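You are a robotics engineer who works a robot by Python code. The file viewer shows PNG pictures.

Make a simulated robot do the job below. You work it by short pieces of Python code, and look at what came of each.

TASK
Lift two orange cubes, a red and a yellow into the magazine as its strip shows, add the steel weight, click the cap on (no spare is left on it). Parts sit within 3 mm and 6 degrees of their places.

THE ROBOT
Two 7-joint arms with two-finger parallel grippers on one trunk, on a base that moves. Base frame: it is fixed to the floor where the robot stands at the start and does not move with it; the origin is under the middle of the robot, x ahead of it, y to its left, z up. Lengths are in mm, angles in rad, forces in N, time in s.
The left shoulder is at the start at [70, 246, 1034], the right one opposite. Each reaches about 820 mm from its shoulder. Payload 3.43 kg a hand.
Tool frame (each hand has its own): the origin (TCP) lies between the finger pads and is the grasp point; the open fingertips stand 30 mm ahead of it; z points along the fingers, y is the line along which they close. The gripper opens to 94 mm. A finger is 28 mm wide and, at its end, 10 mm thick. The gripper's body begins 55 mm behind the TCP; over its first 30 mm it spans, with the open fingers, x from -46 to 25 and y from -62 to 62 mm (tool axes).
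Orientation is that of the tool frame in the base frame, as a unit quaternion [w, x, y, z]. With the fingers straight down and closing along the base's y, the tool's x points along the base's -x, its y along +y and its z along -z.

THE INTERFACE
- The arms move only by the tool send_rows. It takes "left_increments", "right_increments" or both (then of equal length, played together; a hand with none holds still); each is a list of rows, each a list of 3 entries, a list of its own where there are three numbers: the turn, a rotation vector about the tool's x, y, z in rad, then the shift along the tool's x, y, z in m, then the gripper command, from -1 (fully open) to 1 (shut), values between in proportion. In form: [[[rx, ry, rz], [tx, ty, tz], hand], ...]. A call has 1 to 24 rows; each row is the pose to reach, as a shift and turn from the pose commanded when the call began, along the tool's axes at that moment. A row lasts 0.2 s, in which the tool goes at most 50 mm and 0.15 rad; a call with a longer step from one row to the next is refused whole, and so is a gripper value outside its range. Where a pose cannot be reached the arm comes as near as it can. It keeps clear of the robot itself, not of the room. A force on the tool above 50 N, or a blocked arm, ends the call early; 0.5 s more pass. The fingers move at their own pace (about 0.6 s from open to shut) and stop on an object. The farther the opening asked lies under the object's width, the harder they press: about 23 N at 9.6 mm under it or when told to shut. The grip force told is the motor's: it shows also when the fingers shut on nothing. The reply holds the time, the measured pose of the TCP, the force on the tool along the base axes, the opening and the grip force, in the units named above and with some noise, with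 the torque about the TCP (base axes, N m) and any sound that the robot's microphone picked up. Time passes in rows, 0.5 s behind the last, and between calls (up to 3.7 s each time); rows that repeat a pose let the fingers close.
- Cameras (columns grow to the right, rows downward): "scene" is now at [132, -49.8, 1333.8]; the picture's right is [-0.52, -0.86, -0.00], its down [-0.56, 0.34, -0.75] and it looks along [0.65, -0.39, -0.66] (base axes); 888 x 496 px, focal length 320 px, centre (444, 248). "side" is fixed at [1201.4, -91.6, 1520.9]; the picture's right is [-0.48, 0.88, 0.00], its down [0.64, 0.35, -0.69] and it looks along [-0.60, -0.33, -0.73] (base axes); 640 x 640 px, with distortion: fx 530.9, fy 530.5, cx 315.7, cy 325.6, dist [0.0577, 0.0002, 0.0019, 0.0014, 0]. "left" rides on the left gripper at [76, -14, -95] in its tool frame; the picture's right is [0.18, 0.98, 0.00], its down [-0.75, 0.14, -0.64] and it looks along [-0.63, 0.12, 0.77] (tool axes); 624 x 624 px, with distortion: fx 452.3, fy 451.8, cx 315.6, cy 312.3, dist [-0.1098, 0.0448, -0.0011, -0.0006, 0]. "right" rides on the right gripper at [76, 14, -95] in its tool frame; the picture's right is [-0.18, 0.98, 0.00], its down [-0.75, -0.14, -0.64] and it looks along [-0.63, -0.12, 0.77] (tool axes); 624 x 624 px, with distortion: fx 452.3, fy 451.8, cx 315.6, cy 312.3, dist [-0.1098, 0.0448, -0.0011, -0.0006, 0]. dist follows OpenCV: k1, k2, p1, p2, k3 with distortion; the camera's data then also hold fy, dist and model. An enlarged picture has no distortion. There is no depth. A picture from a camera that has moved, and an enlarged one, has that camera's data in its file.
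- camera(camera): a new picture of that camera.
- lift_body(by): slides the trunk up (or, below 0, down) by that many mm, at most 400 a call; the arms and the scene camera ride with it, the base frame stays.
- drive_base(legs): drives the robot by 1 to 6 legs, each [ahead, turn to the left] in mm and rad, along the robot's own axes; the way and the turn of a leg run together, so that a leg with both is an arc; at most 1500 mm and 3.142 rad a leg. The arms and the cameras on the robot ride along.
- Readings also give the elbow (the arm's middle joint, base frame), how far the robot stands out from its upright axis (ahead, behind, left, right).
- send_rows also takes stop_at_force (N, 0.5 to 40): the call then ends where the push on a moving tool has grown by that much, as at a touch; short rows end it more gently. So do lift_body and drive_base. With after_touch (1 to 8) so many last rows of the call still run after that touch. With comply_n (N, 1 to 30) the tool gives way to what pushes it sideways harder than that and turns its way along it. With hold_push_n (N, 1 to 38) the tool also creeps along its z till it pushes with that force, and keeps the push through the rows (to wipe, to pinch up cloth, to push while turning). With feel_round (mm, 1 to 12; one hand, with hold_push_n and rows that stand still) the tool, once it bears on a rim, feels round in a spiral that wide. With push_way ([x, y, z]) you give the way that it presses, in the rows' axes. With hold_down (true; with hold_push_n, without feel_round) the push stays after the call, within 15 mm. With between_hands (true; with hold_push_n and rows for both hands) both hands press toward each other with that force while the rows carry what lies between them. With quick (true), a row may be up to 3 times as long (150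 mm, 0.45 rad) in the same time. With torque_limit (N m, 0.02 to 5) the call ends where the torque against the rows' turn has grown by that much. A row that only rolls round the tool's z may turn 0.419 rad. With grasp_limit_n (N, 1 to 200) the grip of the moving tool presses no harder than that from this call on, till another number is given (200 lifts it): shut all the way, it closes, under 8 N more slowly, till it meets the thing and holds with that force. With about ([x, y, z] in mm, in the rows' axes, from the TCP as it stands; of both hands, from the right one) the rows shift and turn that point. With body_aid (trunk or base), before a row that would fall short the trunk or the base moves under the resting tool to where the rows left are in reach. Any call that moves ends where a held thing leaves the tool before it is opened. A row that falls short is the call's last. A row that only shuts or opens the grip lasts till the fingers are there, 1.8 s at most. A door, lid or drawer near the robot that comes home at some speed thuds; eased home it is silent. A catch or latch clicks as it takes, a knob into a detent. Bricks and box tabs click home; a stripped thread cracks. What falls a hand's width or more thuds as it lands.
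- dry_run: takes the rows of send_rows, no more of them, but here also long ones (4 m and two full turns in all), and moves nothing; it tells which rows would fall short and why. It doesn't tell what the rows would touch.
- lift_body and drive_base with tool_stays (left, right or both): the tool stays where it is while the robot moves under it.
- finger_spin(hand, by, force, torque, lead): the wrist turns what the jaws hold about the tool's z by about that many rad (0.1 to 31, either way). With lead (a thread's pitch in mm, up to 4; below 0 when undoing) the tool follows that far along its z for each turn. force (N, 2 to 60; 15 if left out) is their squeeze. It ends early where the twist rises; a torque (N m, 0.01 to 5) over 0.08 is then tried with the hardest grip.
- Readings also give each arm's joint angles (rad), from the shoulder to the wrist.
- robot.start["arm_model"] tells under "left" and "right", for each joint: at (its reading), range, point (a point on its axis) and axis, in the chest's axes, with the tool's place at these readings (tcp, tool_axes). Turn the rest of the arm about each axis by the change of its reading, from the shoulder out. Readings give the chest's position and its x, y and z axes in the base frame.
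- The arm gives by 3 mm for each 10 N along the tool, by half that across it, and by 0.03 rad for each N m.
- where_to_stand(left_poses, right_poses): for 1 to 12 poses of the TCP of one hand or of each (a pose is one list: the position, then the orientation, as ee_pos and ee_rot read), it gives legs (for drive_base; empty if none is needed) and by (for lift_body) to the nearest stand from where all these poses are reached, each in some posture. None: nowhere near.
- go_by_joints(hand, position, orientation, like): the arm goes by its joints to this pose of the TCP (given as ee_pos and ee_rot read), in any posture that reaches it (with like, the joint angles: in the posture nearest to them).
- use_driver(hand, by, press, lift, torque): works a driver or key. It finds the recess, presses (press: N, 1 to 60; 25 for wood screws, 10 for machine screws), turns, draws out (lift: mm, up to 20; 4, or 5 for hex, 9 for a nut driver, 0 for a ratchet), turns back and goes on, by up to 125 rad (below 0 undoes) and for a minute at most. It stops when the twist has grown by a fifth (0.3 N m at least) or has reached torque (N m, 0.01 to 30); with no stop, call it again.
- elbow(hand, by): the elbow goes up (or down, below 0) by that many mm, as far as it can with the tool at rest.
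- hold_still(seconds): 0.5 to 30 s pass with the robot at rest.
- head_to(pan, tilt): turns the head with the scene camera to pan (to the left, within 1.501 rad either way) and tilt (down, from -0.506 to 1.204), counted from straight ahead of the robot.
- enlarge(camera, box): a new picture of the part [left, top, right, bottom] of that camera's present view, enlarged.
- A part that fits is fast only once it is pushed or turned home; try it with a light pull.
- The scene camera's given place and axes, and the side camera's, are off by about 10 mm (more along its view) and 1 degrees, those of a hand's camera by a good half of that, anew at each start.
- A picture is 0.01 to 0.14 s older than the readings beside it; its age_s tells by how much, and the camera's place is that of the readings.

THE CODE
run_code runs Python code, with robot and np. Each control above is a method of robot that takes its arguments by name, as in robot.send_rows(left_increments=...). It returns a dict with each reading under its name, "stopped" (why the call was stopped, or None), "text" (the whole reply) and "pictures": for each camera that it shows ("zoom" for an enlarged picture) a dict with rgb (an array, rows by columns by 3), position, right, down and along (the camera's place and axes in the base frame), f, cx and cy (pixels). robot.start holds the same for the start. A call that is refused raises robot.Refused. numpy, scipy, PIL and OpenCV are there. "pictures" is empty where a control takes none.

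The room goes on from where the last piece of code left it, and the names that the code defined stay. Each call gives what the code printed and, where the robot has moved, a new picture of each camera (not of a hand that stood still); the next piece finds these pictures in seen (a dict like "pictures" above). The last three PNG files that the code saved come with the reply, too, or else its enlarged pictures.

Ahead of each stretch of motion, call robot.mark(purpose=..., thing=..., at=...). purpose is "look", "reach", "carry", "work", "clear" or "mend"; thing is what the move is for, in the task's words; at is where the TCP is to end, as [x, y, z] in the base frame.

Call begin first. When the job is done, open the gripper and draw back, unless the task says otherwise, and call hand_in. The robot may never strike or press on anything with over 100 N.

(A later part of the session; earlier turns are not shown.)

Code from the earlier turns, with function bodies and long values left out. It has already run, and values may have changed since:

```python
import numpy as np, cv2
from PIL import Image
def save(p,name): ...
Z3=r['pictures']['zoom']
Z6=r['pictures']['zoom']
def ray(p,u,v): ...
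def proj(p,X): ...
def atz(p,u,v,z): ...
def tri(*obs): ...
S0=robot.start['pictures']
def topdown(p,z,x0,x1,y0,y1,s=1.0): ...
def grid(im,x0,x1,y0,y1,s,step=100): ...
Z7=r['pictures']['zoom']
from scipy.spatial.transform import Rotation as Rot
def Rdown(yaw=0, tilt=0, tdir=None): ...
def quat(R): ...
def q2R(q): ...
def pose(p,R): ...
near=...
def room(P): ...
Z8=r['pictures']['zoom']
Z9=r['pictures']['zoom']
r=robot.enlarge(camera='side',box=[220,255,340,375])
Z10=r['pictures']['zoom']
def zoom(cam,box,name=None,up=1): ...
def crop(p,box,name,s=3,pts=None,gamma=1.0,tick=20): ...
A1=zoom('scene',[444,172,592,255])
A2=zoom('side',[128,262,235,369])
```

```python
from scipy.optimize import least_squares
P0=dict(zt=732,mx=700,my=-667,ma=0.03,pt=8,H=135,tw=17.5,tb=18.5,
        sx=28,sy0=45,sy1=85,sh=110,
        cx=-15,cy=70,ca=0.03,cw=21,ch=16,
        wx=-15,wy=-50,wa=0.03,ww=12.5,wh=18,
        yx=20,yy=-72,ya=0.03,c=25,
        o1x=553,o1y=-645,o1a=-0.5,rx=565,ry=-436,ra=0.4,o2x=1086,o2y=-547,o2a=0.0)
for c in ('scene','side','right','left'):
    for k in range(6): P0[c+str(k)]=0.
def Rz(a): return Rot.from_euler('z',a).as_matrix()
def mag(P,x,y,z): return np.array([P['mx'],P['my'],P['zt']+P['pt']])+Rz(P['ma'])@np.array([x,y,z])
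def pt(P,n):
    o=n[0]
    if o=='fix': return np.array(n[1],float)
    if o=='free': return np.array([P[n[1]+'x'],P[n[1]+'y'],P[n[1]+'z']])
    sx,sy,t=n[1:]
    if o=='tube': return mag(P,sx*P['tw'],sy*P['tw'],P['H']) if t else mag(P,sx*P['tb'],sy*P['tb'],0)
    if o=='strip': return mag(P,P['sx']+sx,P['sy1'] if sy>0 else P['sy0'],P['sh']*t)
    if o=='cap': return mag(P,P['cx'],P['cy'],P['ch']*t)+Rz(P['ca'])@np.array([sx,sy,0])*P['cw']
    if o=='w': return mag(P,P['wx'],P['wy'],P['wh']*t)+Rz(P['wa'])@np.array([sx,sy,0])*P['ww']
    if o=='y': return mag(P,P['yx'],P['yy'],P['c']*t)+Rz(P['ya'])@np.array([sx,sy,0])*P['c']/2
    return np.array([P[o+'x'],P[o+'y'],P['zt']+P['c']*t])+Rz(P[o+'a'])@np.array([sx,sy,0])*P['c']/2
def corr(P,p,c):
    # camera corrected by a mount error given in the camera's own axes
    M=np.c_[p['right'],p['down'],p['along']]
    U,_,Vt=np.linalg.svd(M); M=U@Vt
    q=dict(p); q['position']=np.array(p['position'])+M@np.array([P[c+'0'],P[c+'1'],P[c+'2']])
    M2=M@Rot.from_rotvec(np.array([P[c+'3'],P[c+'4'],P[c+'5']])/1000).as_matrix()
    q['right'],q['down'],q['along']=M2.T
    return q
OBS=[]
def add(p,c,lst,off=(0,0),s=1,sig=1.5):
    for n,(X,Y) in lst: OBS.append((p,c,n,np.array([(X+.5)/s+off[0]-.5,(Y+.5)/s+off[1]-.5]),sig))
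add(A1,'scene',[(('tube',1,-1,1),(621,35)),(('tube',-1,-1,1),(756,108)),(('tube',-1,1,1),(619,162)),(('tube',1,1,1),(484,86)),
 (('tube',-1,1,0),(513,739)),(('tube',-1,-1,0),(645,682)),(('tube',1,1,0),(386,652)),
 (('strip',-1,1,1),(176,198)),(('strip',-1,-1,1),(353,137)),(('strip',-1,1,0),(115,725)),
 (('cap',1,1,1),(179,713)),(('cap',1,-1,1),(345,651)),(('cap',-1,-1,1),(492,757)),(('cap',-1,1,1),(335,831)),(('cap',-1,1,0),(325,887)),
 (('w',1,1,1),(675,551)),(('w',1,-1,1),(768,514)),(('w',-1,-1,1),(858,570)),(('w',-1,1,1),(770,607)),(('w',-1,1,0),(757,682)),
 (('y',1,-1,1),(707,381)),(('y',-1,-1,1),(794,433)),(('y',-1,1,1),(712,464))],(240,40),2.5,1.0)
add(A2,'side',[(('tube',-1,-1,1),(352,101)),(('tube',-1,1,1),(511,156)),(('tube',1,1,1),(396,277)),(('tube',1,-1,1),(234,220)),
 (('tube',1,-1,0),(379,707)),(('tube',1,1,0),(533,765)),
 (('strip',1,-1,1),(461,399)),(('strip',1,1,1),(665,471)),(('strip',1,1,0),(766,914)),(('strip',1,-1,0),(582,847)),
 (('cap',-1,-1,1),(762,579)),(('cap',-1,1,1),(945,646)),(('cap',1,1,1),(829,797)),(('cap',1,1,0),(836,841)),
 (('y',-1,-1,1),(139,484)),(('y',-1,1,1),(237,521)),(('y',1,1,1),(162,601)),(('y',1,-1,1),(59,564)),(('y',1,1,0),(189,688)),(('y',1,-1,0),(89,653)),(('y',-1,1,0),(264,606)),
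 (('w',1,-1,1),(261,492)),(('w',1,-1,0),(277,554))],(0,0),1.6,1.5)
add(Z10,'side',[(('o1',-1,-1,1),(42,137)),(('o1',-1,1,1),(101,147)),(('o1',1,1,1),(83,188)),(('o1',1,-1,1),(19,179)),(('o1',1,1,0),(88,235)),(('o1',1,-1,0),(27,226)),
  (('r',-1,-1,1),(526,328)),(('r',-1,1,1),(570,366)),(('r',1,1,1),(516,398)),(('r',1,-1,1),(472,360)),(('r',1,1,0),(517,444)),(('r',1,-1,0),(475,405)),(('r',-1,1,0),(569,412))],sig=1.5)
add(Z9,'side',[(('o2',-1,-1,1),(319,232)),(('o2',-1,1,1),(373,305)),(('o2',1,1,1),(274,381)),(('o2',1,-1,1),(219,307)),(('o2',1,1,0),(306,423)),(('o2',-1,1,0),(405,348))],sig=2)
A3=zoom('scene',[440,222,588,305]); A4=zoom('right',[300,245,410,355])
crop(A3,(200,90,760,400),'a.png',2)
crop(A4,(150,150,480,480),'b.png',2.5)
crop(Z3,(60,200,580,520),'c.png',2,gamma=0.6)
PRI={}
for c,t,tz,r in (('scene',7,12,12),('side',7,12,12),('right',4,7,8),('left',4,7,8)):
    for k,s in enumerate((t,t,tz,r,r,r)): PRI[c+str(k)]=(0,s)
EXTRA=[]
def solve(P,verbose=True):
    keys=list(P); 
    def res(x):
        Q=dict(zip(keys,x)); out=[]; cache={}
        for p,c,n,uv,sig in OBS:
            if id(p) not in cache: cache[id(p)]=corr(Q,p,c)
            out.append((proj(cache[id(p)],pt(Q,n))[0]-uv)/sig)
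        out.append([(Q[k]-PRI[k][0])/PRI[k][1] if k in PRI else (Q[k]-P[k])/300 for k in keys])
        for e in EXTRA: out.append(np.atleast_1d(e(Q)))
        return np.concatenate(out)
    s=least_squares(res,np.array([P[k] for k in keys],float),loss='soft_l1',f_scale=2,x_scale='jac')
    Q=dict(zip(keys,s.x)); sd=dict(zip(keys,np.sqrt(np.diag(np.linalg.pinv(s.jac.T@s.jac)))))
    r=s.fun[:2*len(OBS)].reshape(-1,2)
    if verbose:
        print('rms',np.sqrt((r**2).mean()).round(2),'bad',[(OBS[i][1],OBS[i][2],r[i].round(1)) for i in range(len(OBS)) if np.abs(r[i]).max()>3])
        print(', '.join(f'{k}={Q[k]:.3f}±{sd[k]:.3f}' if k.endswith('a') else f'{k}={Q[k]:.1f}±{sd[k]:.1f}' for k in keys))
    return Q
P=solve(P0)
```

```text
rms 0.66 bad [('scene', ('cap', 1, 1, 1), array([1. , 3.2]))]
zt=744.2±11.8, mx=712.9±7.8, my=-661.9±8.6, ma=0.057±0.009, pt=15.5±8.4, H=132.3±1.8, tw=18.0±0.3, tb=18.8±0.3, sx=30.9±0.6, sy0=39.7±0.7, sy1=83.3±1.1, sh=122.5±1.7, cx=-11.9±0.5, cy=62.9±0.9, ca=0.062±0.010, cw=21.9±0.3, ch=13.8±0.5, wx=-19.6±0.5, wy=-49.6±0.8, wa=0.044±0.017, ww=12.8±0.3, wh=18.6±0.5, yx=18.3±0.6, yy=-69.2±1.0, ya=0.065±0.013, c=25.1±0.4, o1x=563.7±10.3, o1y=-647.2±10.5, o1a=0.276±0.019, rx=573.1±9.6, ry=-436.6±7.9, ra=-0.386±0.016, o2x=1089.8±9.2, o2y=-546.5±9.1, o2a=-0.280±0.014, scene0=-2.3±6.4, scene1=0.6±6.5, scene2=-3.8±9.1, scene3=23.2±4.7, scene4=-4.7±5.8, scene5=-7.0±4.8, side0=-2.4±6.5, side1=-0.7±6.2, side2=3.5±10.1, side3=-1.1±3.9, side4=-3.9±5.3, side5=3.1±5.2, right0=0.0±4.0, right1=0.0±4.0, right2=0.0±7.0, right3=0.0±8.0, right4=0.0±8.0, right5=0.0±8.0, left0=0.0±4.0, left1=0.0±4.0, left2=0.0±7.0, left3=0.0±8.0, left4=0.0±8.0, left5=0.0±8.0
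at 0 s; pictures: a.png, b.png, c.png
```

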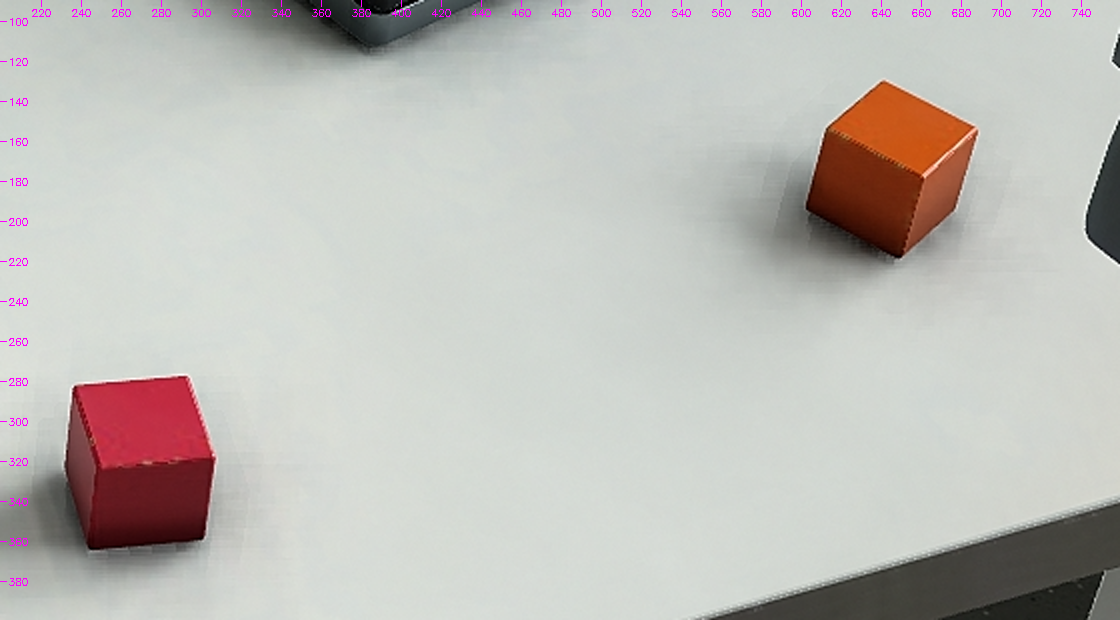

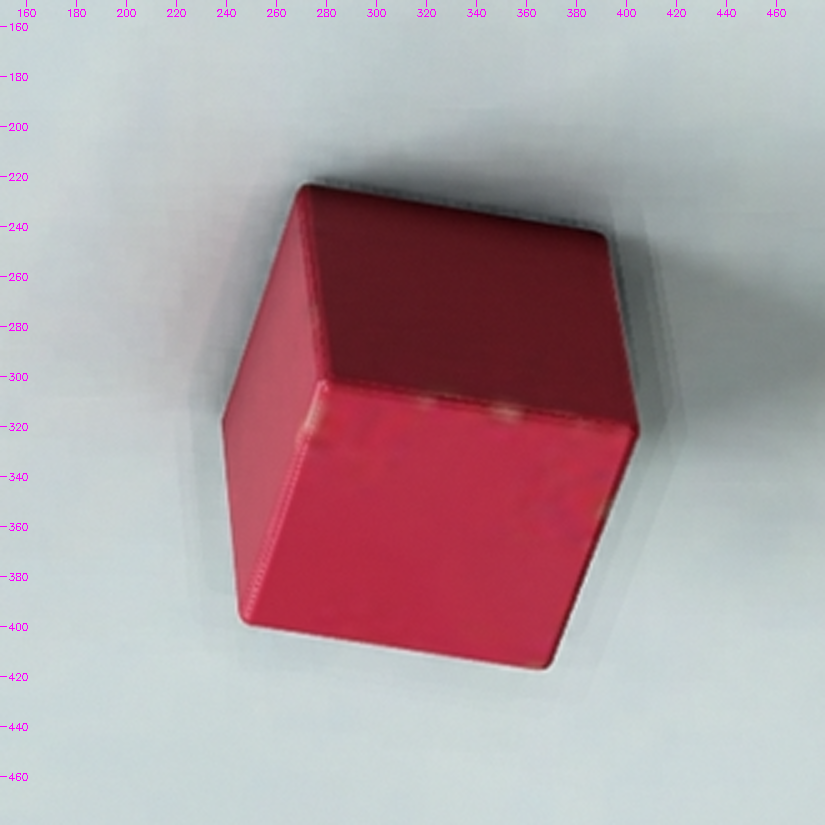

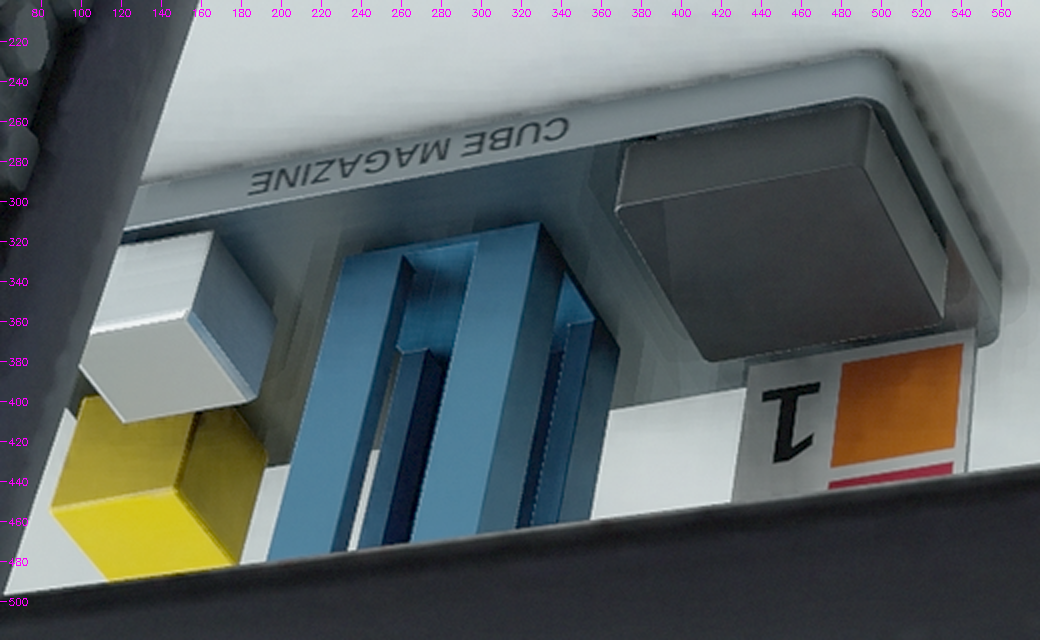

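```python
add(A3,'scene',[(('o1',1,-1,1),(883,80)),(('o1',-1,-1,1),(979,129)),(('o1',-1,1,1),(923,177)),(('o1',1,1,1),(826,128)),(('o1',1,1,0),(806,208)),(('o1',-1,1,0),(901,259)),(('o1',-1,-1,0),(956,209)),
 (('r',1,1,1),(73,386)),(('r',1,-1,1),(189,375)),(('r',-1,-1,1),(216,458)),(('r',-1,1,1),(99,469)),(('r',-1,1,0),(89,550)),(('r',-1,-1,0),(205,539))],(200,90),2,1.0)
add(A4,'right',[(('r',-1,-1,0),(302,182)),(('r',-1,1,0),(606,232)),(('r',-1,1,1),(640,427)),(('r',-1,-1,1),(326,382)),(('r',1,-1,1),(240,623)),(('r',1,1,1),(550,672)),(('r',1,-1,0),(221,421))],(150,150),2.5,1.5)
add(Z3,'right',[(('tube',-1,-1,0),(344,257)),(('tube',-1,1,0),(540,222)),(('tube',1,1,0),(620,348)),
 (('cap',-1,-1,1),(615,207)),(('cap',-1,1,1),(866,165)),(('cap',1,1,1),(945,320)),(('cap',1,-1,1),(706,362)),(('cap',-1,1,0),(869,100)),
 (('w',-1,1,0),(213,229)),(('w',-1,1,1),(190,314)),(('w',1,1,1),(258,402)),(('w',1,-1,1),(123,424)),(('w',1,1,0),(278,320)),
 (('y',-1,-1,1),(50,508)),(('y',-1,1,1),(177,488)),(('y',1,1,0),(269,455))],(60,200),2,1.2)
PRI['pt']=(9,1.5)
P=solve(P)
B1=zoom('side',[325,60,435,170],'a.png'); B2=zoom('scene',[540,180,688,280],'b.png'); B3=zoom('side',[510,150,640,280],'c.png')
St=robot.start
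for hand,pp,cam in (('right',B1,'side'),('right',B2,'scene'),('left',B3,'side')):
    R=q2R(St[hand+'_ee_rot']); p=np.array(St[hand+'_ee_pos'])
    pts=np.array([p+R@np.array([x,y,30]) for x in(-14,14) for y in (-57,-47,47,57)])
    uv=proj(corr(P,pp,cam),pts)
    crop(pp,(0,0,pp['rgb'].shape[1],pp['rgb'].shape[0]),{'rightside':'a.png','rightscene':'b.png','leftside':'c.png'}[hand+cam],1.4,pts=uv,gamma=0.7,tick=40)
```

```text
rms 0.67 bad []
zt=739.4±5.8, mx=709.2±5.6, my=-663.8±5.1, ma=0.058±0.007, pt=11.7±0.5, H=133.6±1.4, tw=18.1±0.2, tb=18.9±0.2, sx=31.3±0.5, sy0=39.9±0.6, sy1=83.7±0.9, sh=123.6±1.3, cx=-11.9±0.4, cy=63.3±0.7, ca=0.054±0.007, cw=22.1±0.3, ch=13.9±0.3, wx=-19.6±0.5, wy=-50.1±0.6, wa=0.053±0.011, ww=12.9±0.2, wh=18.8±0.4, yx=18.3±0.5, yy=-69.6±0.8, ya=0.060±0.011, c=25.2±0.3, o1x=562.3±4.9, o1y=-645.5±4.9, o1a=0.265±0.011, rx=572.1±4.5, ry=-434.8±3.8, ra=-0.401±0.008, o2x=1089.6±8.1, o2y=-546.9±5.3, o2a=-0.284±0.013, scene0=3.1±4.3, scene1=5.4±4.2, scene2=-8.9±6.9, scene3=18.5±2.4, scene4=-8.1±4.4, scene5=-9.8±3.6, side0=-2.8±5.5, side1=-0.1±5.4, side2=4.4±9.6, side3=-3.7±2.3, side4=-1.4±4.0, side5=4.7±4.0, right0=1.3±3.5, right1=2.0±3.7, right2=1.2±5.1, right3=-5.5±4.3, right4=7.2±4.9, right5=12.7±4.4, left0=0.0±4.0, left1=0.0±4.0, left2=0.0±7.0, left3=0.0±8.0, left4=0.0±8.0, left5=0.0±8.0
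at 0 s; pictures: a.png, b.png, c.png
```

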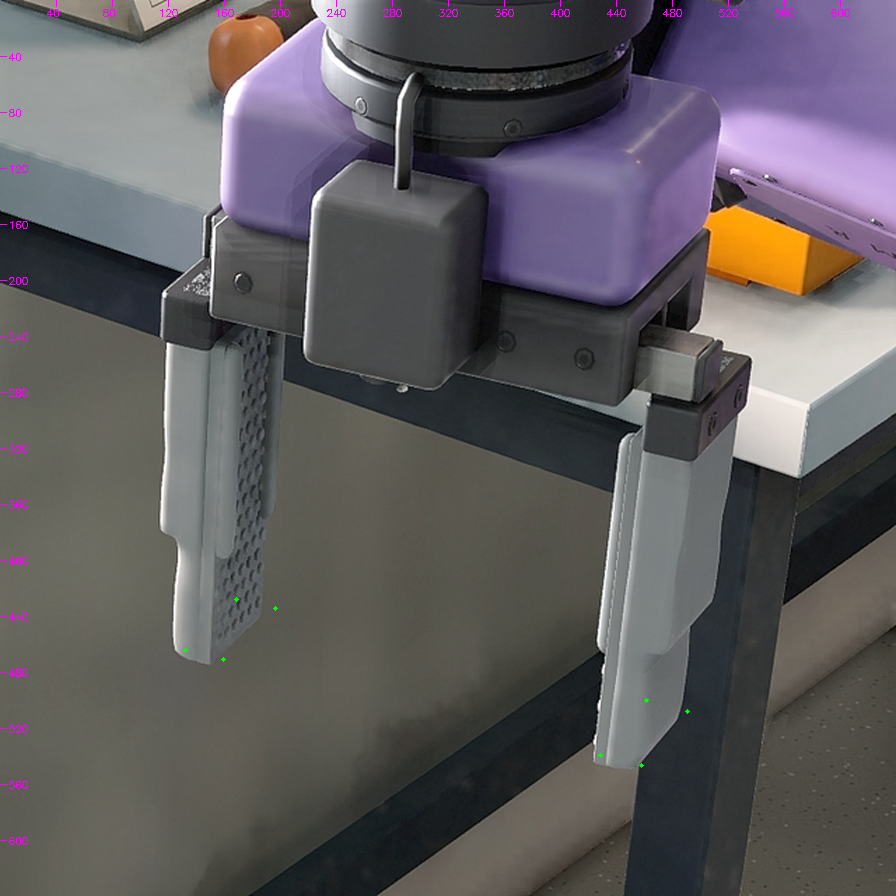

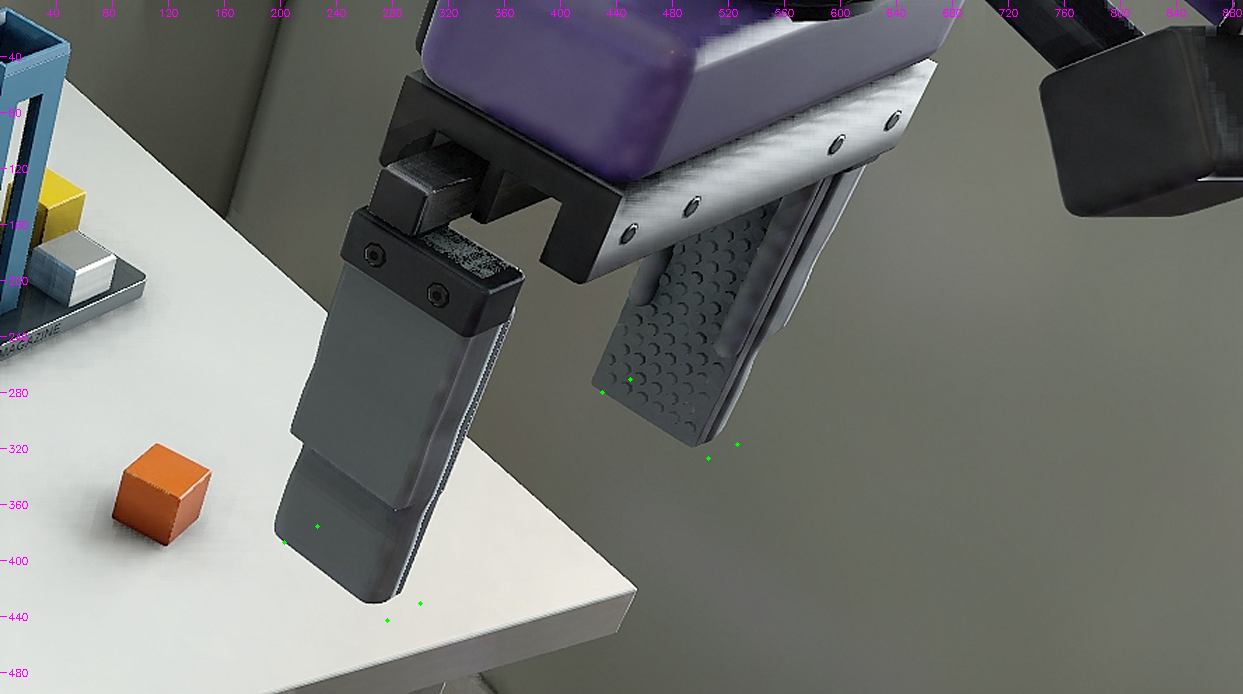

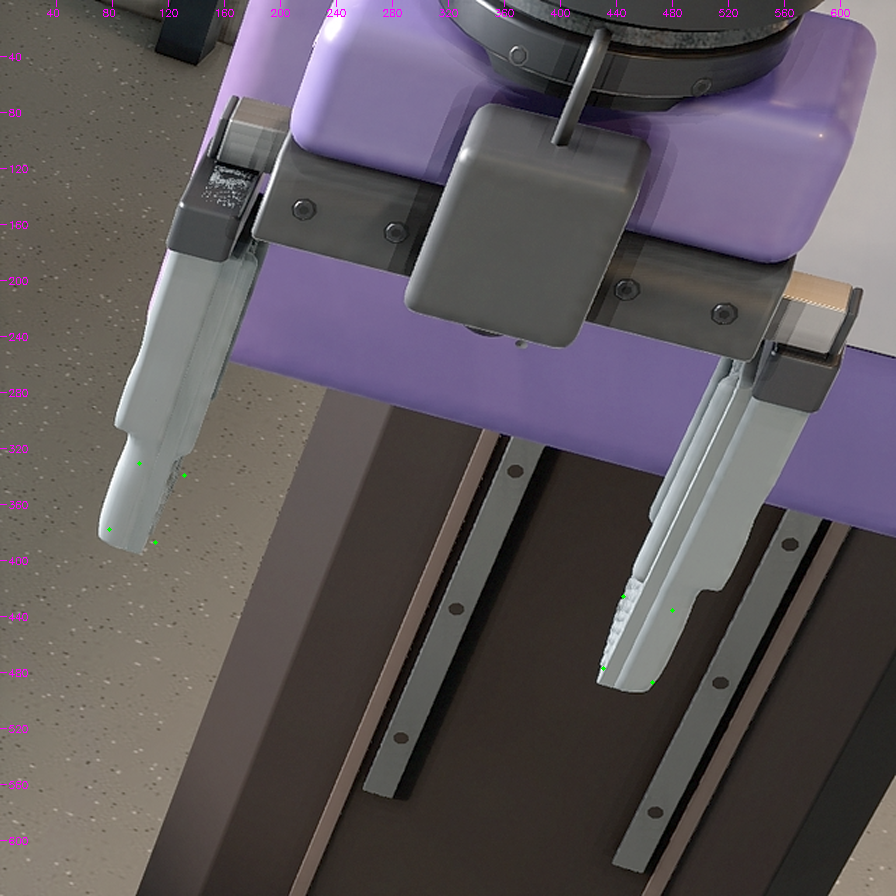

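```python
def tp(St,hand,v): return tuple(np.array(St[hand+'_ee_pos'])+q2R(St[hand+'_ee_rot'])@np.array(v,float))
add(B1,'side',[(('fix',tp(St,'right',(-14,-47,30))),(211,663)),(('fix',tp(St,'right',(14,-47,30))),(262,617)),(('fix',tp(St,'right',(-14,47,30))),(594,764))],(0,0),1.4,4)
add(B2,'scene',[(('fix',tp(St,'right',(-14,-47,30))),(591,383)),(('fix',tp(St,'right',(14,-47,30))),(694,448))],(0,0),1.4,4)
add(B3,'side',[(('fix',tp(St,'left',(-14,-47,30))),(143,553)),(('fix',tp(St,'left',(-14,47,30))),(596,683))],(0,0),1.4,4)
P=solve(P)
AM=robot.start['arm_model']
def fk(hand,q,all=False):
    m=AM[hand]; T=np.eye(4); pts=[];axs=[]
    for i in range(7):
        a=np.array(m['axis'][i]); a/=np.linalg.norm(a); p=np.array(m['point'][i])
        pts.append(T[:3,:3]@p+T[:3,3]); axs.append(T[:3,:3]@a)
        R=Rot.from_rotvec(a*(q[i]-m['at'][i])).as_matrix(); Ti=np.eye(4); Ti[:3,:3]=R; Ti[:3,3]=p-R@p; T=T@Ti
    pos=T[:3,:3]@np.array(m['tcp'])+T[:3,3]; Rr=T[:3,:3]@np.array(m['tool_axes']).T
    return (pos,Rr,np.array(pts),np.array(axs)) if all else (pos,Rr)
for q4 in (0.035,0.2,0.4,0.6,0.9,1.2,2.0,2.5):
    q=list(AM['right']['at']); q[3]=q4; _,_,pts,_=fk('right',q,True); print(q4,np.linalg.norm(pts[5]-pts[1]).round(1),end='; ')
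print()
sc=corr(P,S0['scene'],'scene'); sd=corr(P,S0['side'],'side'); zt=P['zt']
print('edge',[room(atz(sd,u,v,zt)) for u,v in [(216,243),(640,483),(390,342)]],[room(atz(sc,u,v,zt)) for u,v in [(615,265),(0,440),(300,350)]])
# control box corners
z7=corr(P,Z7,'side'); z6=corr(P,Z6,'scene')
for n,a,b in [('box back-left top',(302,562),(309,145)),('box front-left top',(587,410),(344,236)),('box back-right top',(19,281),(462,115))]:
    t=tri((z7,*a),(z6,*b)); print(n,t,room(t[0]))
print('box back-left bottom',atz(corr(P,Z9,'side'),597,298,zt))
print('o2',room([P['o2x'],P['o2y'],0]))
print('chest lower edge', [atz(corr(P,B3,'side'),u/1.4,v/1.4,z).round() for u,v in [(232,362),(895,537)] for z in (750,800,850,900)])
print('cab',[room(atz(sc,u,v,0)) for u,v in [(425,422),(521,388),(539,386)]])
```

```text
rms 0.65 bad []
zt=740.0±1.2, mx=705.2±1.4, my=-662.3±1.8, ma=0.059±0.006, pt=11.7±0.4, H=133.5±0.5, tw=18.1±0.1, tb=18.9±0.1, sx=31.2±0.4, sy0=39.8±0.4, sy1=83.6±0.5, sh=123.5±0.6, cx=-11.9±0.4, cy=63.3±0.3, ca=0.056±0.006, cw=22.1±0.1, ch=13.9±0.3, wx=-19.6±0.4, wy=-50.1±0.4, wa=0.054±0.010, ww=12.8±0.1, wh=18.8±0.3, yx=18.2±0.5, yy=-69.5±0.4, ya=0.061±0.010, c=25.2±0.1, o1x=558.3±1.2, o1y=-644.1±1.4, o1a=0.266±0.011, rx=568.0±1.1, ry=-433.6±1.0, ra=-0.400±0.007, o2x=1085.1±2.1, o2y=-545.1±2.8, o2a=-0.283±0.012, scene0=5.0±2.2, scene1=7.7±1.6, scene2=-11.8±1.8, scene3=18.4±2.2, scene4=-9.0±3.2, scene5=-10.4±2.6, side0=0.5±3.7, side1=-3.0±2.2, side2=7.0±2.8, side3=-3.9±2.1, side4=-1.7±3.1, side5=3.8±2.6, right0=1.5±2.1, right1=-0.3±2.1, right2=-1.6±1.8, right3=-4.3±3.9, right4=7.6±4.2, right5=11.6±3.3, left0=0.0±4.0, left1=0.0±4.0, left2=0.0±7.0, left3=0.0±8.0, left4=0.0±8.0, left5=0.0±8.0
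0.035 625.1; 0.2 627.0; 0.4 623.6; 0.6 614.0; 0.9 588.2; 1.2 549.2; 2.0 389.0; 2.5 256.7; 
edge [array([ 568., -686.,  740.]), array([572., 260., 740.]), array([ 571., -195.,  740.])] [array([ 567., -681.,  740.]), array([569., 610., 740.]), array([580., 132., 740.])]
box back-left top (array([1045. , -496.1,  849.7]), [0.2, 0.2]) [1118. -295.  850.]
box front-left top (array([ 889.6, -467.2,  779.5]), [2.0, 2.0]) [ 960. -296.  780.]
box back-right top (array([ 997.5, -742.2,  856.3]), [7.3, 7.3]) [1117. -546.  856.]
box back-left bottom [1045.4   -497.441  739.969]
o2 [1167. -336.    0.]
chest lower edge [array([ -72., -146.,  750.]), array([  11., -143.,  800.]), array([  93., -139.,  850.]), array([ 176., -136.,  900.]), array([-73.,  77., 750.]), array([ 10.,  66., 800.]), array([ 92.,  54., 850.]), array([175.,  43., 900.])]
cab [array([ 642., -134.,    0.]), array([ 635., -560.,    0.]), array([ 617., -638.,    0.])]
at 0 s; pictures: none, as the robot has not moved
```

```python
for ps in ([1085,-545,782],):
  for yaw in (-0.283,):
    print(robot.where_to_stand(right_poses=[pose(ps,Rdown(yaw)),pose([705,-662,960],Rdown(0.06)),pose([727,-730,800],Rdown(0.06))])['text'])
robot.mark(purpose='look',thing='the way along the table to the stand',at=[322,-441,1048])
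r=robot.head_to(pan=0.3,tilt=0.7)
print(r['text'])
```

```text
legs: [[0.0, 0.124], [604.7, 0.0], [0.0, -0.124]]
by: 0.0
time: 1.6
left_ee_pos: [446.3, -80.9, 1052.1]
left_ee_rot: [0.0, -0.001, 1.0, 0.0]
left_force: [0.9, 0.2, -0.5]
left_ft_torque: [-0.01, 0.0, -0.04]
left_opening: 94.1
left_gripper_force: 0.1
left_joint angles: [2.255, 0.005, 1.34, 1.257, 1.648, 1.955, -2.599]
left_elbow: [299.4, 218.7, 1211.3]
right_ee_pos: [322.1, -440.6, 1048.4]
right_ee_rot: [0.002, -0.001, 1.0, 0.001]
right_force: [-0.5, 0.5, 0.3]
right_ft_torque: [-0.03, -0.04, -0.01]
right_opening: 94.0
right_gripper_force: 0.1
right_joint angles: [1.183, 1.754, 2.56, 2.046, 0.096, -2.861, 1.714]
right_elbow: [45.0, -532.3, 1070.6]
trunk travel left (down, up): [-614.0, 226.0]
robot x, y, heading: [-0.6, -1.6, -0.001]
stands out: [504.0, 272.0, 309.0, 602.0]
chest position: [0.2, -0.1, 1033.5]
chest axes: [[1.0, 0.0, -0.0001], [0.0, 1.0, 0.0002], [0.0001, -0.0002, 1.0]]
head pan, tilt: [0.3, 0.7]
at 2 s; pictures: scene, side
```

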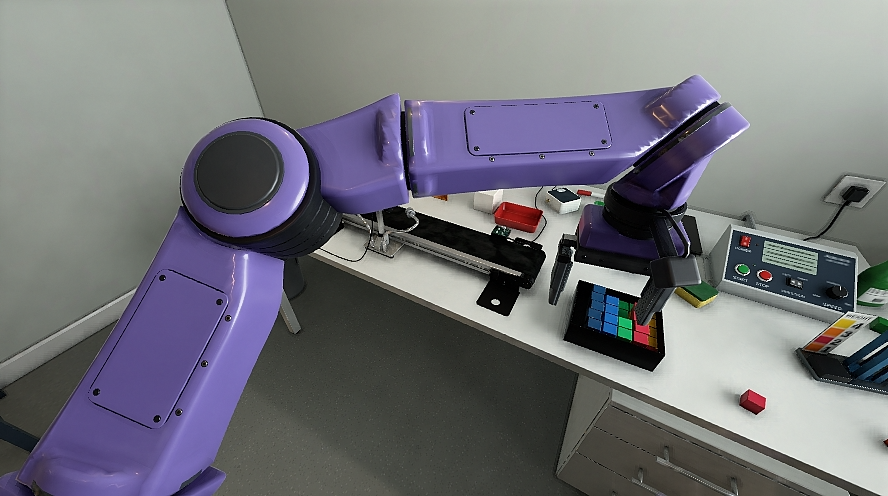

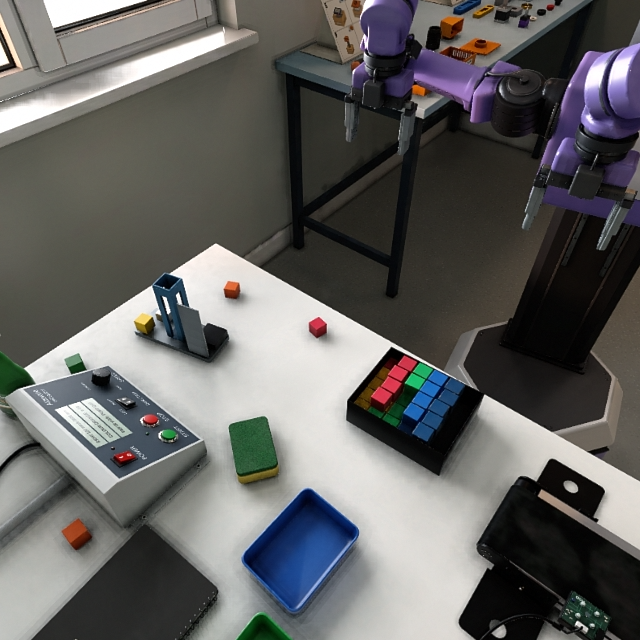

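```python
H1=seen['scene']; h1=corr(P,H1,'scene')
H2=zoom('scene',[320,160,480,280],'a.png'); h2=corr(P,H2,'scene')
print('pole foot',atz(h1,385,248,760),atz(sc,48,368,760), tri((h1,385,246),(sc,48,366)))
for x in (750,800,850,900,950):
    for uv in ((385,100),(410,100),(410,195),(385,205)):
        o,d=ray(h1,*uv); print(x,uv,(o+d*(x-o[0])/d[0]).round(),end=' | ')
    print()
print('cab',room(atz(h1,556,472,0)),'leg',room(atz(h1,296,335,0)))
print('belt end',atz(corr(P,S0['side'],'side'),520,478,790), tri((h1,530,282),(sd,520,478)))
```

```text
pole foot [754.269 398.471 760.   ] [782.873 448.53  760.   ] (array([515. , 250.1, 990.4]), [3.4, 3.4])
750 (385, 100) [ 750.  346. 1162.] | 750 (410, 100) [ 750.  291. 1166.] | 750 (410, 195) [750. 306. 951.] | 750 (385, 205) [750. 378. 909.] | 
800 (385, 100) [ 800.  372. 1148.] | 800 (410, 100) [ 800.  313. 1153.] | 800 (410, 195) [800. 329. 920.] | 800 (385, 205) [800. 406. 875.] | 
850 (385, 100) [ 850.  398. 1134.] | 850 (410, 100) [ 850.  335. 1139.] | 850 (410, 195) [850. 352. 889.] | 850 (385, 205) [850. 435. 840.] | 
900 (385, 100) [ 900.  425. 1120.] | 900 (410, 100) [ 900.  357. 1125.] | 900 (410, 195) [900. 375. 858.] | 900 (385, 205) [900. 464. 806.] | 
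950 (385, 100) [ 950.  451. 1105.] | 950 (410, 100) [ 950.  378. 1111.] | 950 (410, 195) [950. 398. 826.] | 950 (385, 205) [950. 493. 771.] | 
cab [ 652. -127.    0.] leg [ 617. 1145.    0.]
belt end [723.311 -14.332 790.   ] (array([719.3, -11.9, 783.7]), [1.7, 1.7])
at 2 s; pictures: a.png
```

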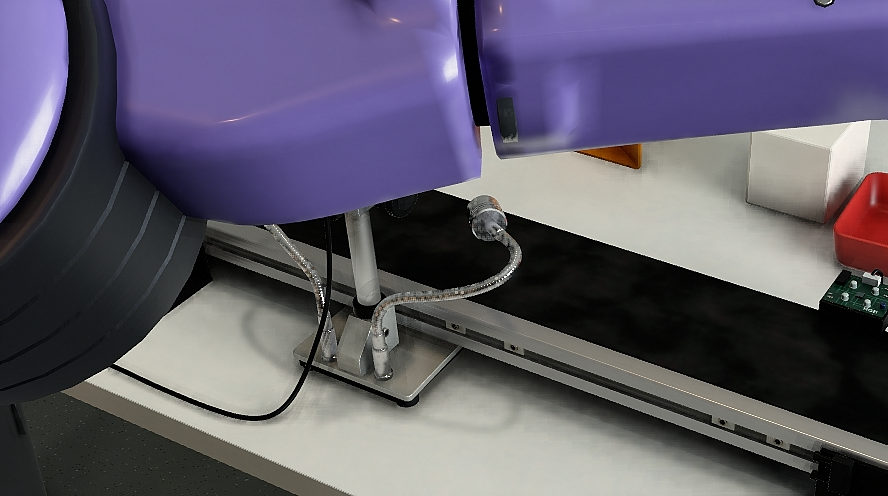

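```python
RNG=np.array(AM['right']['range'])
def ik(pos,R,q0,base,lift=0,w=0.02,qref=None):
    Rb=Rz(base[2]); c=np.array([base[0],base[1],1033.5+lift])
    p=Rb.T@(np.array(pos)-c); Rl=Rb.T@R
    mid=RNG.mean(1); half=(RNG[:,1]-RNG[:,0])/2
    def f(q):
        a,b=fk('right',q)
        return np.r_[(a-p),200*Rot.from_matrix(b@Rl.T).as_rotvec(),w*20*(q-q0),w*60*((q-mid)/half)**4]
    s=least_squares(f,np.clip(q0,RNG[:,0]+1e-3,RNG[:,1]-1e-3),bounds=(RNG[:,0],RNG[:,1]))
    a,b,pts,_=fk('right',s.x,True)
    return s.x,np.linalg.norm(s.fun[:6]),(Rb@pts[3]+c)
def tcp_from_tip(tip,R): return np.array(tip)-R[:,2]*30
ma=P['ma']; top=mag(P,0,0,P['H'])
seq=[('o1',[558,-644,752],Rdown(0.266)),('tube',top+[0,0,40],Rdown(ma)),('red',[568,-434,752],Rdown(-0.4)),('tube',top+[0,0,40],Rdown(ma)),
('o2 up',[1085,-545,880],Rdown(-0.283)),('o2',[1085,-545,752],Rdown(-0.283)),('tube',top+[0,0,40],Rdown(ma)),
('y',mag(P,18,-69.5,15),Rdown(ma,-0.38)),('tube',top+[0,0,40],Rdown(ma,-0.38)),('w',mag(P,-20,-50,12),Rdown(ma,0.38)),('tube',top+[0,0,40],Rdown(ma,0.38)),('cap',mag(P,-14,63,8),Rdown(ma,0.45)),('tube',top+[0,0,40],Rdown(ma,0.45))]
for base,lift in (((614,73,-0.185),0),((614,73,-0.185),50),((590,65,0),0)):
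    q=np.array(St['right_joint angles']); print(base,lift)
    for n,tip,R in seq:
        q,e,el=ik(tcp_from_tip(tip,R),R,q,base,lift); print(f'{n:6s}',q.round(2),round(e,2),el.round())
print([atz(corr(P,Z8,'side'),562,568,z).round() for z in (30,60,100)],[atz(corr(P,Z8,'side'),572,555,z).round() for z in (100,150)])
def endpose(legs):
    x=y=h=0
    for d,t in legs:
        c=d if abs(t)<1e-6 else 2*d/t*np.sin(t/2)
        x+=c*np.cos(h+t/2); y+=c*np.sin(h+t/2); h+=t
    return np.array([x,y,h])
s=least_squares(lambda v:(endpose([[130,v[0]],[v[1],v[2]]])-[614,73,-0.185])*[1,1,500],[0.3,500,-0.5]); print(s.x,s.fun)
```

```text
(614, 73, -0.185) 0
o1     [ 1.36  2.4   1.41  1.63 -0.99 -1.5  -0.83] 0.01 [ 410. -359. 1070.]
tube   [ 1.12  2.13  2.05  1.5  -0.65 -2.07 -0.1 ] 0.0 [ 480. -417. 1103.]
red    [-0.5   2.57  1.57  2.37  1.4  -0.7  -2.34] 30.13 [ 711. -381. 1233.]
tube   [ 0.36  2.41  2.11  1.5  -0.27 -1.5  -0.62] 0.01 [ 543. -379. 1226.]
o2 up  [ 1.76  1.01  1.47  0.97 -0.83 -2.06  0.75] 0.0 [ 768. -440. 1064.]
o2     [ 1.6   1.01  1.3   0.97 -0.92 -1.65  0.55] 0.0 [ 771. -440. 1031.]
tube   [ 1.35  2.07  1.98  1.5  -0.68 -2.24  0.02] 0.0 [ 481. -424. 1070.]
y      [ 1.34  1.62  1.57  1.02 -1.06 -2.   -0.17] 0.0 [ 599. -470. 1030.]
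tube   [ 0.75  2.01  2.29  1.45 -0.62 -2.36  0.16] 0.01 [ 532. -438. 1122.]
w      [ 1.35  2.09  1.42  1.25 -0.6  -1.35 -0.87] 0.0 [ 474. -422. 1055.]
tube   [ 1.43  2.24  1.87  1.52 -0.6  -1.86 -0.34] 0.0 [ 440. -393. 1065.]
cap    [ 1.13  2.41  1.42  1.81 -0.58 -0.99 -0.95] 0.01 [ 423. -361. 1113.]
tube   [ 1.35  2.29  1.85  1.51 -0.52 -1.73 -0.46] 0.0 [ 434. -385. 1079.]
(614, 73, -0.185) 50
o1     [ 1.25  2.32  1.28  1.58 -0.99 -1.24 -0.94] 0.01 [ 428. -378. 1130.]
tube   [ 1.18  2.13  1.89  1.55 -0.76 -1.9  -0.18] 0.0 [ 476. -417. 1141.]
red    [ 0.23  2.54  1.4   2.4  -0.82 -0.2  -0.59] 0.02 [ 549. -357. 1298.]
tube   [ 0.75  2.23  2.01  1.55 -0.61 -1.61 -0.39] 0.0 [ 498. -405. 1207.]
o2 up  [ 1.64  1.03  1.5   1.   -0.91 -1.93  0.69] 0.0 [ 765. -443. 1094.]
o2     [ 1.47  0.97  1.35  0.91 -0.97 -1.54  0.48] 0.0 [ 780. -434. 1059.]
tube   [ 1.44  2.09  1.8   1.55 -0.81 -2.08 -0.07] 0.0 [ 474. -422. 1106.]
y      [ 1.31  1.56  1.43  0.96 -1.06 -1.81 -0.26] 0.0 [ 614. -472. 1072.]
tube   [ 1.03  1.94  2.03  1.49 -0.76 -2.32  0.17] 0.01 [ 526. -446. 1136.]
w      [ 1.56  2.05  1.21  1.2  -0.68 -1.29 -0.92] 0.0 [ 479. -426. 1074.]
tube   [ 1.49  2.26  1.71  1.55 -0.69 -1.72 -0.43] 0.0 [ 435. -390. 1101.]
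cap    [ 1.14  2.32  1.29  1.76 -0.59 -0.85 -1.06] 0.01 [ 434. -379. 1149.]
tube   [ 1.26  2.31  1.73  1.55 -0.53 -1.5  -0.63] 0.0 [ 434. -382. 1141.]
(590, 65, 0) 0
o1     [ 0.7   2.45  1.24  1.6  -0.42 -0.95 -1.36] 0.01 [ 519. -387. 1184.]
tube   [ 1.03  2.4   1.91  1.51 -0.58 -1.88 -0.29] 0.01 [ 498. -398. 1142.]
red    [-0.5   2.57  1.38  2.43  1.43 -0.74 -2.34] 0.04 [ 763. -363. 1236.]
tube   [-1.08  2.57  1.36  1.51  1.75 -1.86 -1.59] 0.07 [ 857. -363. 1146.]
o2 up  [-0.8   2.57  2.57  0.95  0.63 -1.54 -0.11] 32.48 [ 846. -352. 1178.]
o2     [-1.1   2.57  2.57  0.96  0.8  -1.3  -0.32] 32.42 [ 880. -352. 1117.]
tube   [ 0.85  2.44  1.89  1.51 -0.5  -1.73 -0.41] 0.01 [ 513. -389. 1175.]
y      [ 0.88  1.86  1.72  1.07 -0.89 -1.77 -0.3 ] 0.0 [ 620. -467. 1072.]
tube   [ 0.8   2.27  2.02  1.48 -0.62 -2.13 -0.04] 0.0 [ 550. -420. 1158.]
w      [ 1.24  2.28  1.33  1.24 -0.42 -1.28 -1.02] 0.01 [ 501. -420. 1081.]
tube   [ 1.58  2.44  1.84  1.51 -0.62 -1.99 -0.29] 0.01 [ 457. -390. 1040.]
cap    [ 0.66  2.49  1.29  1.8   0.14 -0.8  -1.58] 0.01 [ 523. -380. 1197.]
tube   [-0.22  2.53  1.38  1.5   1.25 -1.56 -1.66] 0.01 [ 702. -371. 1250.]
[array([  7., 282.,  30.]), array([ 31., 275.,  60.]), array([ 62., 265., 100.])] [array([ 36., 273., 100.]), array([ 77., 260., 150.])]
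[  0.383 496.2    -0.568] [ 0. -0. -0.]
at 2 s; pictures: none, as the robot has not moved
```

```python
def fromroom(u,w,h=0):
    a=-0.185; return (u*np.cos(a)-w*np.sin(a),u*np.sin(a)+w*np.cos(a),a+h)
seq1=[('o1 up',[558,-644,850],Rdown(0.266)),('o1',[558,-644,752],Rdown(0.266)),('tube',top+[0,0,40],Rdown(ma)),('tube',top+[0,0,0],Rdown(ma)),('red up',[568,-434,850],Rdown(-0.4)),('red',[568,-434,752],Rdown(-0.4)),('tube',top+[0,0,40],Rdown(ma))]
for st,lift in (((400,190),0),((430,190),30),((460,190),30),((330,130,0.0),0)):
    base=fromroom(*st); q=np.array(St['right_joint angles']); print(st,np.round(base,3),lift)
    for n,tip,R in seq1:
        q,e,el=ik(tcp_from_tip(tip,R),R,q,base,lift); print(f'{n:6s}',q.round(2),round(e,2),el.round())
for st,lift in (((590,190),30),((610,190),30)):
    base=fromroom(*st); print(st,np.round(base,3),lift); q=np.array([1.5,1.5,1.5,1.2,-0.8,-2,0.3])
    for n,tip,R in seq[4:]:
        q,e,el=ik(tcp_from_tip(tip,R),R,q,base,lift); print(f'{n:6s}',q.round(2),round(e,2),el.round())
z6=corr(P,Z6,'scene'); sd=corr(P,S0['side'],'side'); h1=corr(P,H1,'scene')
print('bottle foot',atz(z6,499,180,740+15),'top', [ (lambda o,d:(o+d*(x-o[0])/d[0]).round())(*ray(z6,512,47)) for x in (900,930,960)])
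```

```text
(400, 190) [428.124 113.179  -0.185] 0
o1 up  [ 1.48  1.94  1.72  1.41 -0.88 -2.02 -0.31] 0.0 [ 325. -403. 1045.]
o1     [ 1.49  1.92  1.44  1.39 -1.01 -1.64 -0.49] 0.0 [ 330. -406. 1036.]
tube   [ 2.08  1.38  1.3   0.88 -0.82 -2.28  0.07] 0.0 [ 476. -430. 1068.]
tube   [ 2.06  1.42  1.21  0.94 -0.86 -2.12 -0.01] 0.0 [ 466. -431. 1058.]
red up [ 1.59  2.27  1.68  2.28 -0.8  -2.06  0.92] 0.01 [ 246. -347. 1033.]
red    [ 1.44  2.25  1.44  2.27 -1.18 -1.6   0.72] 0.01 [ 252. -353. 1050.]
tube   [ 2.04  1.38  1.36  0.88 -0.83 -2.29  0.07] 0.01 [ 476. -430. 1066.]
(430, 190) [457.612 107.661  -0.185] 30
o1 up  [ 1.52  2.03  1.61  1.47 -0.93 -1.91 -0.39] 0.0 [ 331. -396. 1070.]
o1     [ 1.5   1.98  1.35  1.43 -1.05 -1.53 -0.57] 0.0 [ 343. -403. 1064.]
tube   [ 1.93  1.53  1.46  1.07 -0.87 -2.25  0.08] 0.0 [ 466. -438. 1075.]
tube   [ 1.91  1.56  1.36  1.1  -0.92 -2.08 -0.  ] 0.0 [ 459. -437. 1068.]
red up [ 1.56  2.4   1.6   2.34 -0.93 -1.92  0.78] 0.02 [ 250. -325. 1067.]
red    [ 1.27  2.31  1.41  2.29 -1.29 -1.37  0.59] 0.01 [ 274. -347. 1110.]
tube   [ 1.86  1.54  1.53  1.07 -0.87 -2.25  0.09] 0.01 [ 466. -438. 1074.]
(460, 190) [487.101 102.142  -0.185] 30
o1 up  [ 1.57  2.11  1.59  1.52 -0.94 -1.93 -0.41] 0.0 [ 340. -388. 1064.]
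o1     [ 1.51  2.06  1.34  1.48 -1.06 -1.53 -0.6 ] 0.0 [ 351. -396. 1064.]
tube   [ 1.8   1.64  1.61  1.18 -0.86 -2.29  0.12] 0.01 [ 466. -440. 1067.]
tube   [ 1.79  1.67  1.51  1.21 -0.92 -2.11  0.02] 0.0 [ 458. -439. 1062.]
red up [ 1.56  2.53  1.6   2.39 -0.93 -1.92  0.7 ] 0.03 [ 260. -301. 1068.]
red    [ 1.14  2.4   1.44  2.34 -1.29 -1.23  0.49] 0.02 [ 296. -333. 1142.]
tube   [ 1.71  1.64  1.7   1.18 -0.85 -2.28  0.11] 0.01 [ 465. -440. 1069.]
(330, 130, 0.0) [348.282  67.079  -0.185] 0
o1 up  [ 1.46  1.82  1.75  1.52 -0.87 -2.02 -0.08] 0.0 [ 277. -463. 1044.]
o1     [ 1.48  1.8   1.47  1.51 -1.04 -1.65 -0.25] 0.0 [ 281. -464. 1034.]
tube   [ 2.05  1.21  1.21  0.88 -0.74 -2.18  0.16] 0.0 [ 439. -466. 1084.]
tube   [ 2.05  1.24  1.09  0.93 -0.77 -2.02  0.09] 0.0 [ 432. -469. 1076.]
red up [ 1.68  1.98  1.6   2.28 -0.8  -2.1   1.24] 0.01 [ 235. -445. 1025.]
red    [ 1.59  1.97  1.35  2.27 -1.19 -1.71  1.04] 0.01 [ 237. -445. 1026.]
tube   [ 2.03  1.22  1.25  0.88 -0.75 -2.19  0.17] 0.01 [ 440. -467. 1082.]
(590, 190) [614.882  78.229  -0.185] 30
o2 up  [ 1.8   1.01  1.29  0.97 -0.81 -1.91  0.65] 0.0 [ 768. -435. 1096.]
o2     [ 1.59  0.97  1.2   0.92 -0.88 -1.54  0.46] 0.0 [ 781. -430. 1056.]
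tube   [ 1.43  2.07  1.86  1.5  -0.76 -2.16 -0.04] 0.0 [ 480. -420. 1088.]
y      [ 1.33  1.57  1.47  0.95 -1.06 -1.88 -0.25] 0.0 [ 612. -466. 1054.]
tube   [ 0.95  1.94  2.13  1.45 -0.71 -2.37  0.18] 0.01 [ 531. -440. 1124.]
w      [ 1.5   2.05  1.29  1.19 -0.65 -1.34 -0.9 ] 0.0 [ 481. -422. 1063.]
tube   [ 1.47  2.24  1.77  1.51 -0.65 -1.78 -0.4 ] 0.0 [ 441. -389. 1085.]
cap    [ 1.14  2.34  1.34  1.76 -0.58 -0.92 -1.02] 0.01 [ 431. -369. 1134.]
tube   [ 1.29  2.29  1.78  1.51 -0.53 -1.6  -0.57] 0.0 [ 437. -380. 1116.]
(610, 190) [634.541  74.551  -0.185] 30
o2 up  [ 1.82  1.1   1.3   1.11 -0.83 -1.92  0.7 ] 0.0 [ 763. -450. 1094.]
o2     [ 1.61  1.06  1.2   1.06 -0.93 -1.53  0.51] 0.0 [ 776. -446. 1060.]
tube   [ 1.42  2.13  1.85  1.54 -0.75 -2.14 -0.08] 0.0 [ 486. -413. 1091.]
y      [ 1.31  1.64  1.48  1.02 -1.07 -1.86 -0.25] 0.0 [ 613. -468. 1059.]
tube   [ 0.93  2.02  2.1   1.5  -0.72 -2.28  0.1 ] 0.01 [ 536. -434. 1137.]
w      [ 1.49  2.09  1.29  1.2  -0.63 -1.34 -0.94] 0.0 [ 491. -418. 1066.]
tube   [ 1.48  2.29  1.77  1.53 -0.64 -1.8  -0.43] 0.0 [ 450. -383. 1085.]
cap    [ 1.06  2.37  1.33  1.76 -0.48 -0.89 -1.14] 0.01 [ 453. -368. 1149.]
tube   [ 1.26  2.34  1.76  1.52 -0.49 -1.59 -0.63] 0.0 [ 449. -373. 1124.]
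bottle foot [ 946.222 -799.082  755.   ] top [array([ 900., -748.,  996.]), array([ 930., -774.,  983.]), array([ 960., -801.,  970.])]
at 2 s; pictures: none, as the robot has not moved
```

```python
s=least_squares(lambda v:(endpose([[150,v[0]],[v[1],v[2]]])-[428,113,-0.185])*[1,1,500],[0.3,300,-0.5]); print(s.x,s.fun)
robot.mark(purpose='reach',thing='first orange cube',at=[663,-379,1048])
r=robot.drive_base(legs=[[150,float(s.x[0])],[float(s.x[1]),float(s.x[2])]])
print(r['stopped'])
r=robot.head_to(pan=-0.95,tilt=0.75)
print(r['text']); LAST=r
```

```text
[  0.64  304.178  -0.825] [-0. -0. -0.]
None
time: 8.0
left_ee_pos: [849.6, -54.3, 1052.2]
left_ee_rot: [0.0, 0.094, 0.996, 0.0]
left_force: [0.3, 0.7, -0.2]
left_ft_torque: [0.02, 0.0, 0.02]
left_opening: 94.1
left_gripper_force: 0.2
left_joint angles: [2.255, 0.005, 1.34, 1.255, 1.648, 1.955, -2.599]
left_elbow: [763.1, 269.2, 1213.2]
right_ee_pos: [658.0, -381.5, 1049.4]
right_ee_rot: [0.003, 0.095, 0.995, 0.0]
right_force: [0.0, 0.0, 0.2]
right_ft_torque: [0.0, -0.01, -0.02]
right_opening: 94.0
right_gripper_force: 0.0
right_joint angles: [1.183, 1.756, 2.56, 2.046, 0.094, -2.857, 1.71]
right_elbow: [368.7, -422.9, 1070.8]
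trunk travel left (down, up): [-614.0, 226.0]
robot x, y, heading: [427.6, 114.0, -0.189]
stands out: [504.0, 272.0, 309.0, 602.0]
chest position: [426.9, 110.9, 1034.9]
chest axes: [[0.9819, -0.1892, -0.0001], [0.1892, 0.9819, 0.0002], [0.0001, -0.0002, 1.0]]
head pan, tilt: [-0.949, 0.75]
at 8 s; pictures: scene, right, left, side
```

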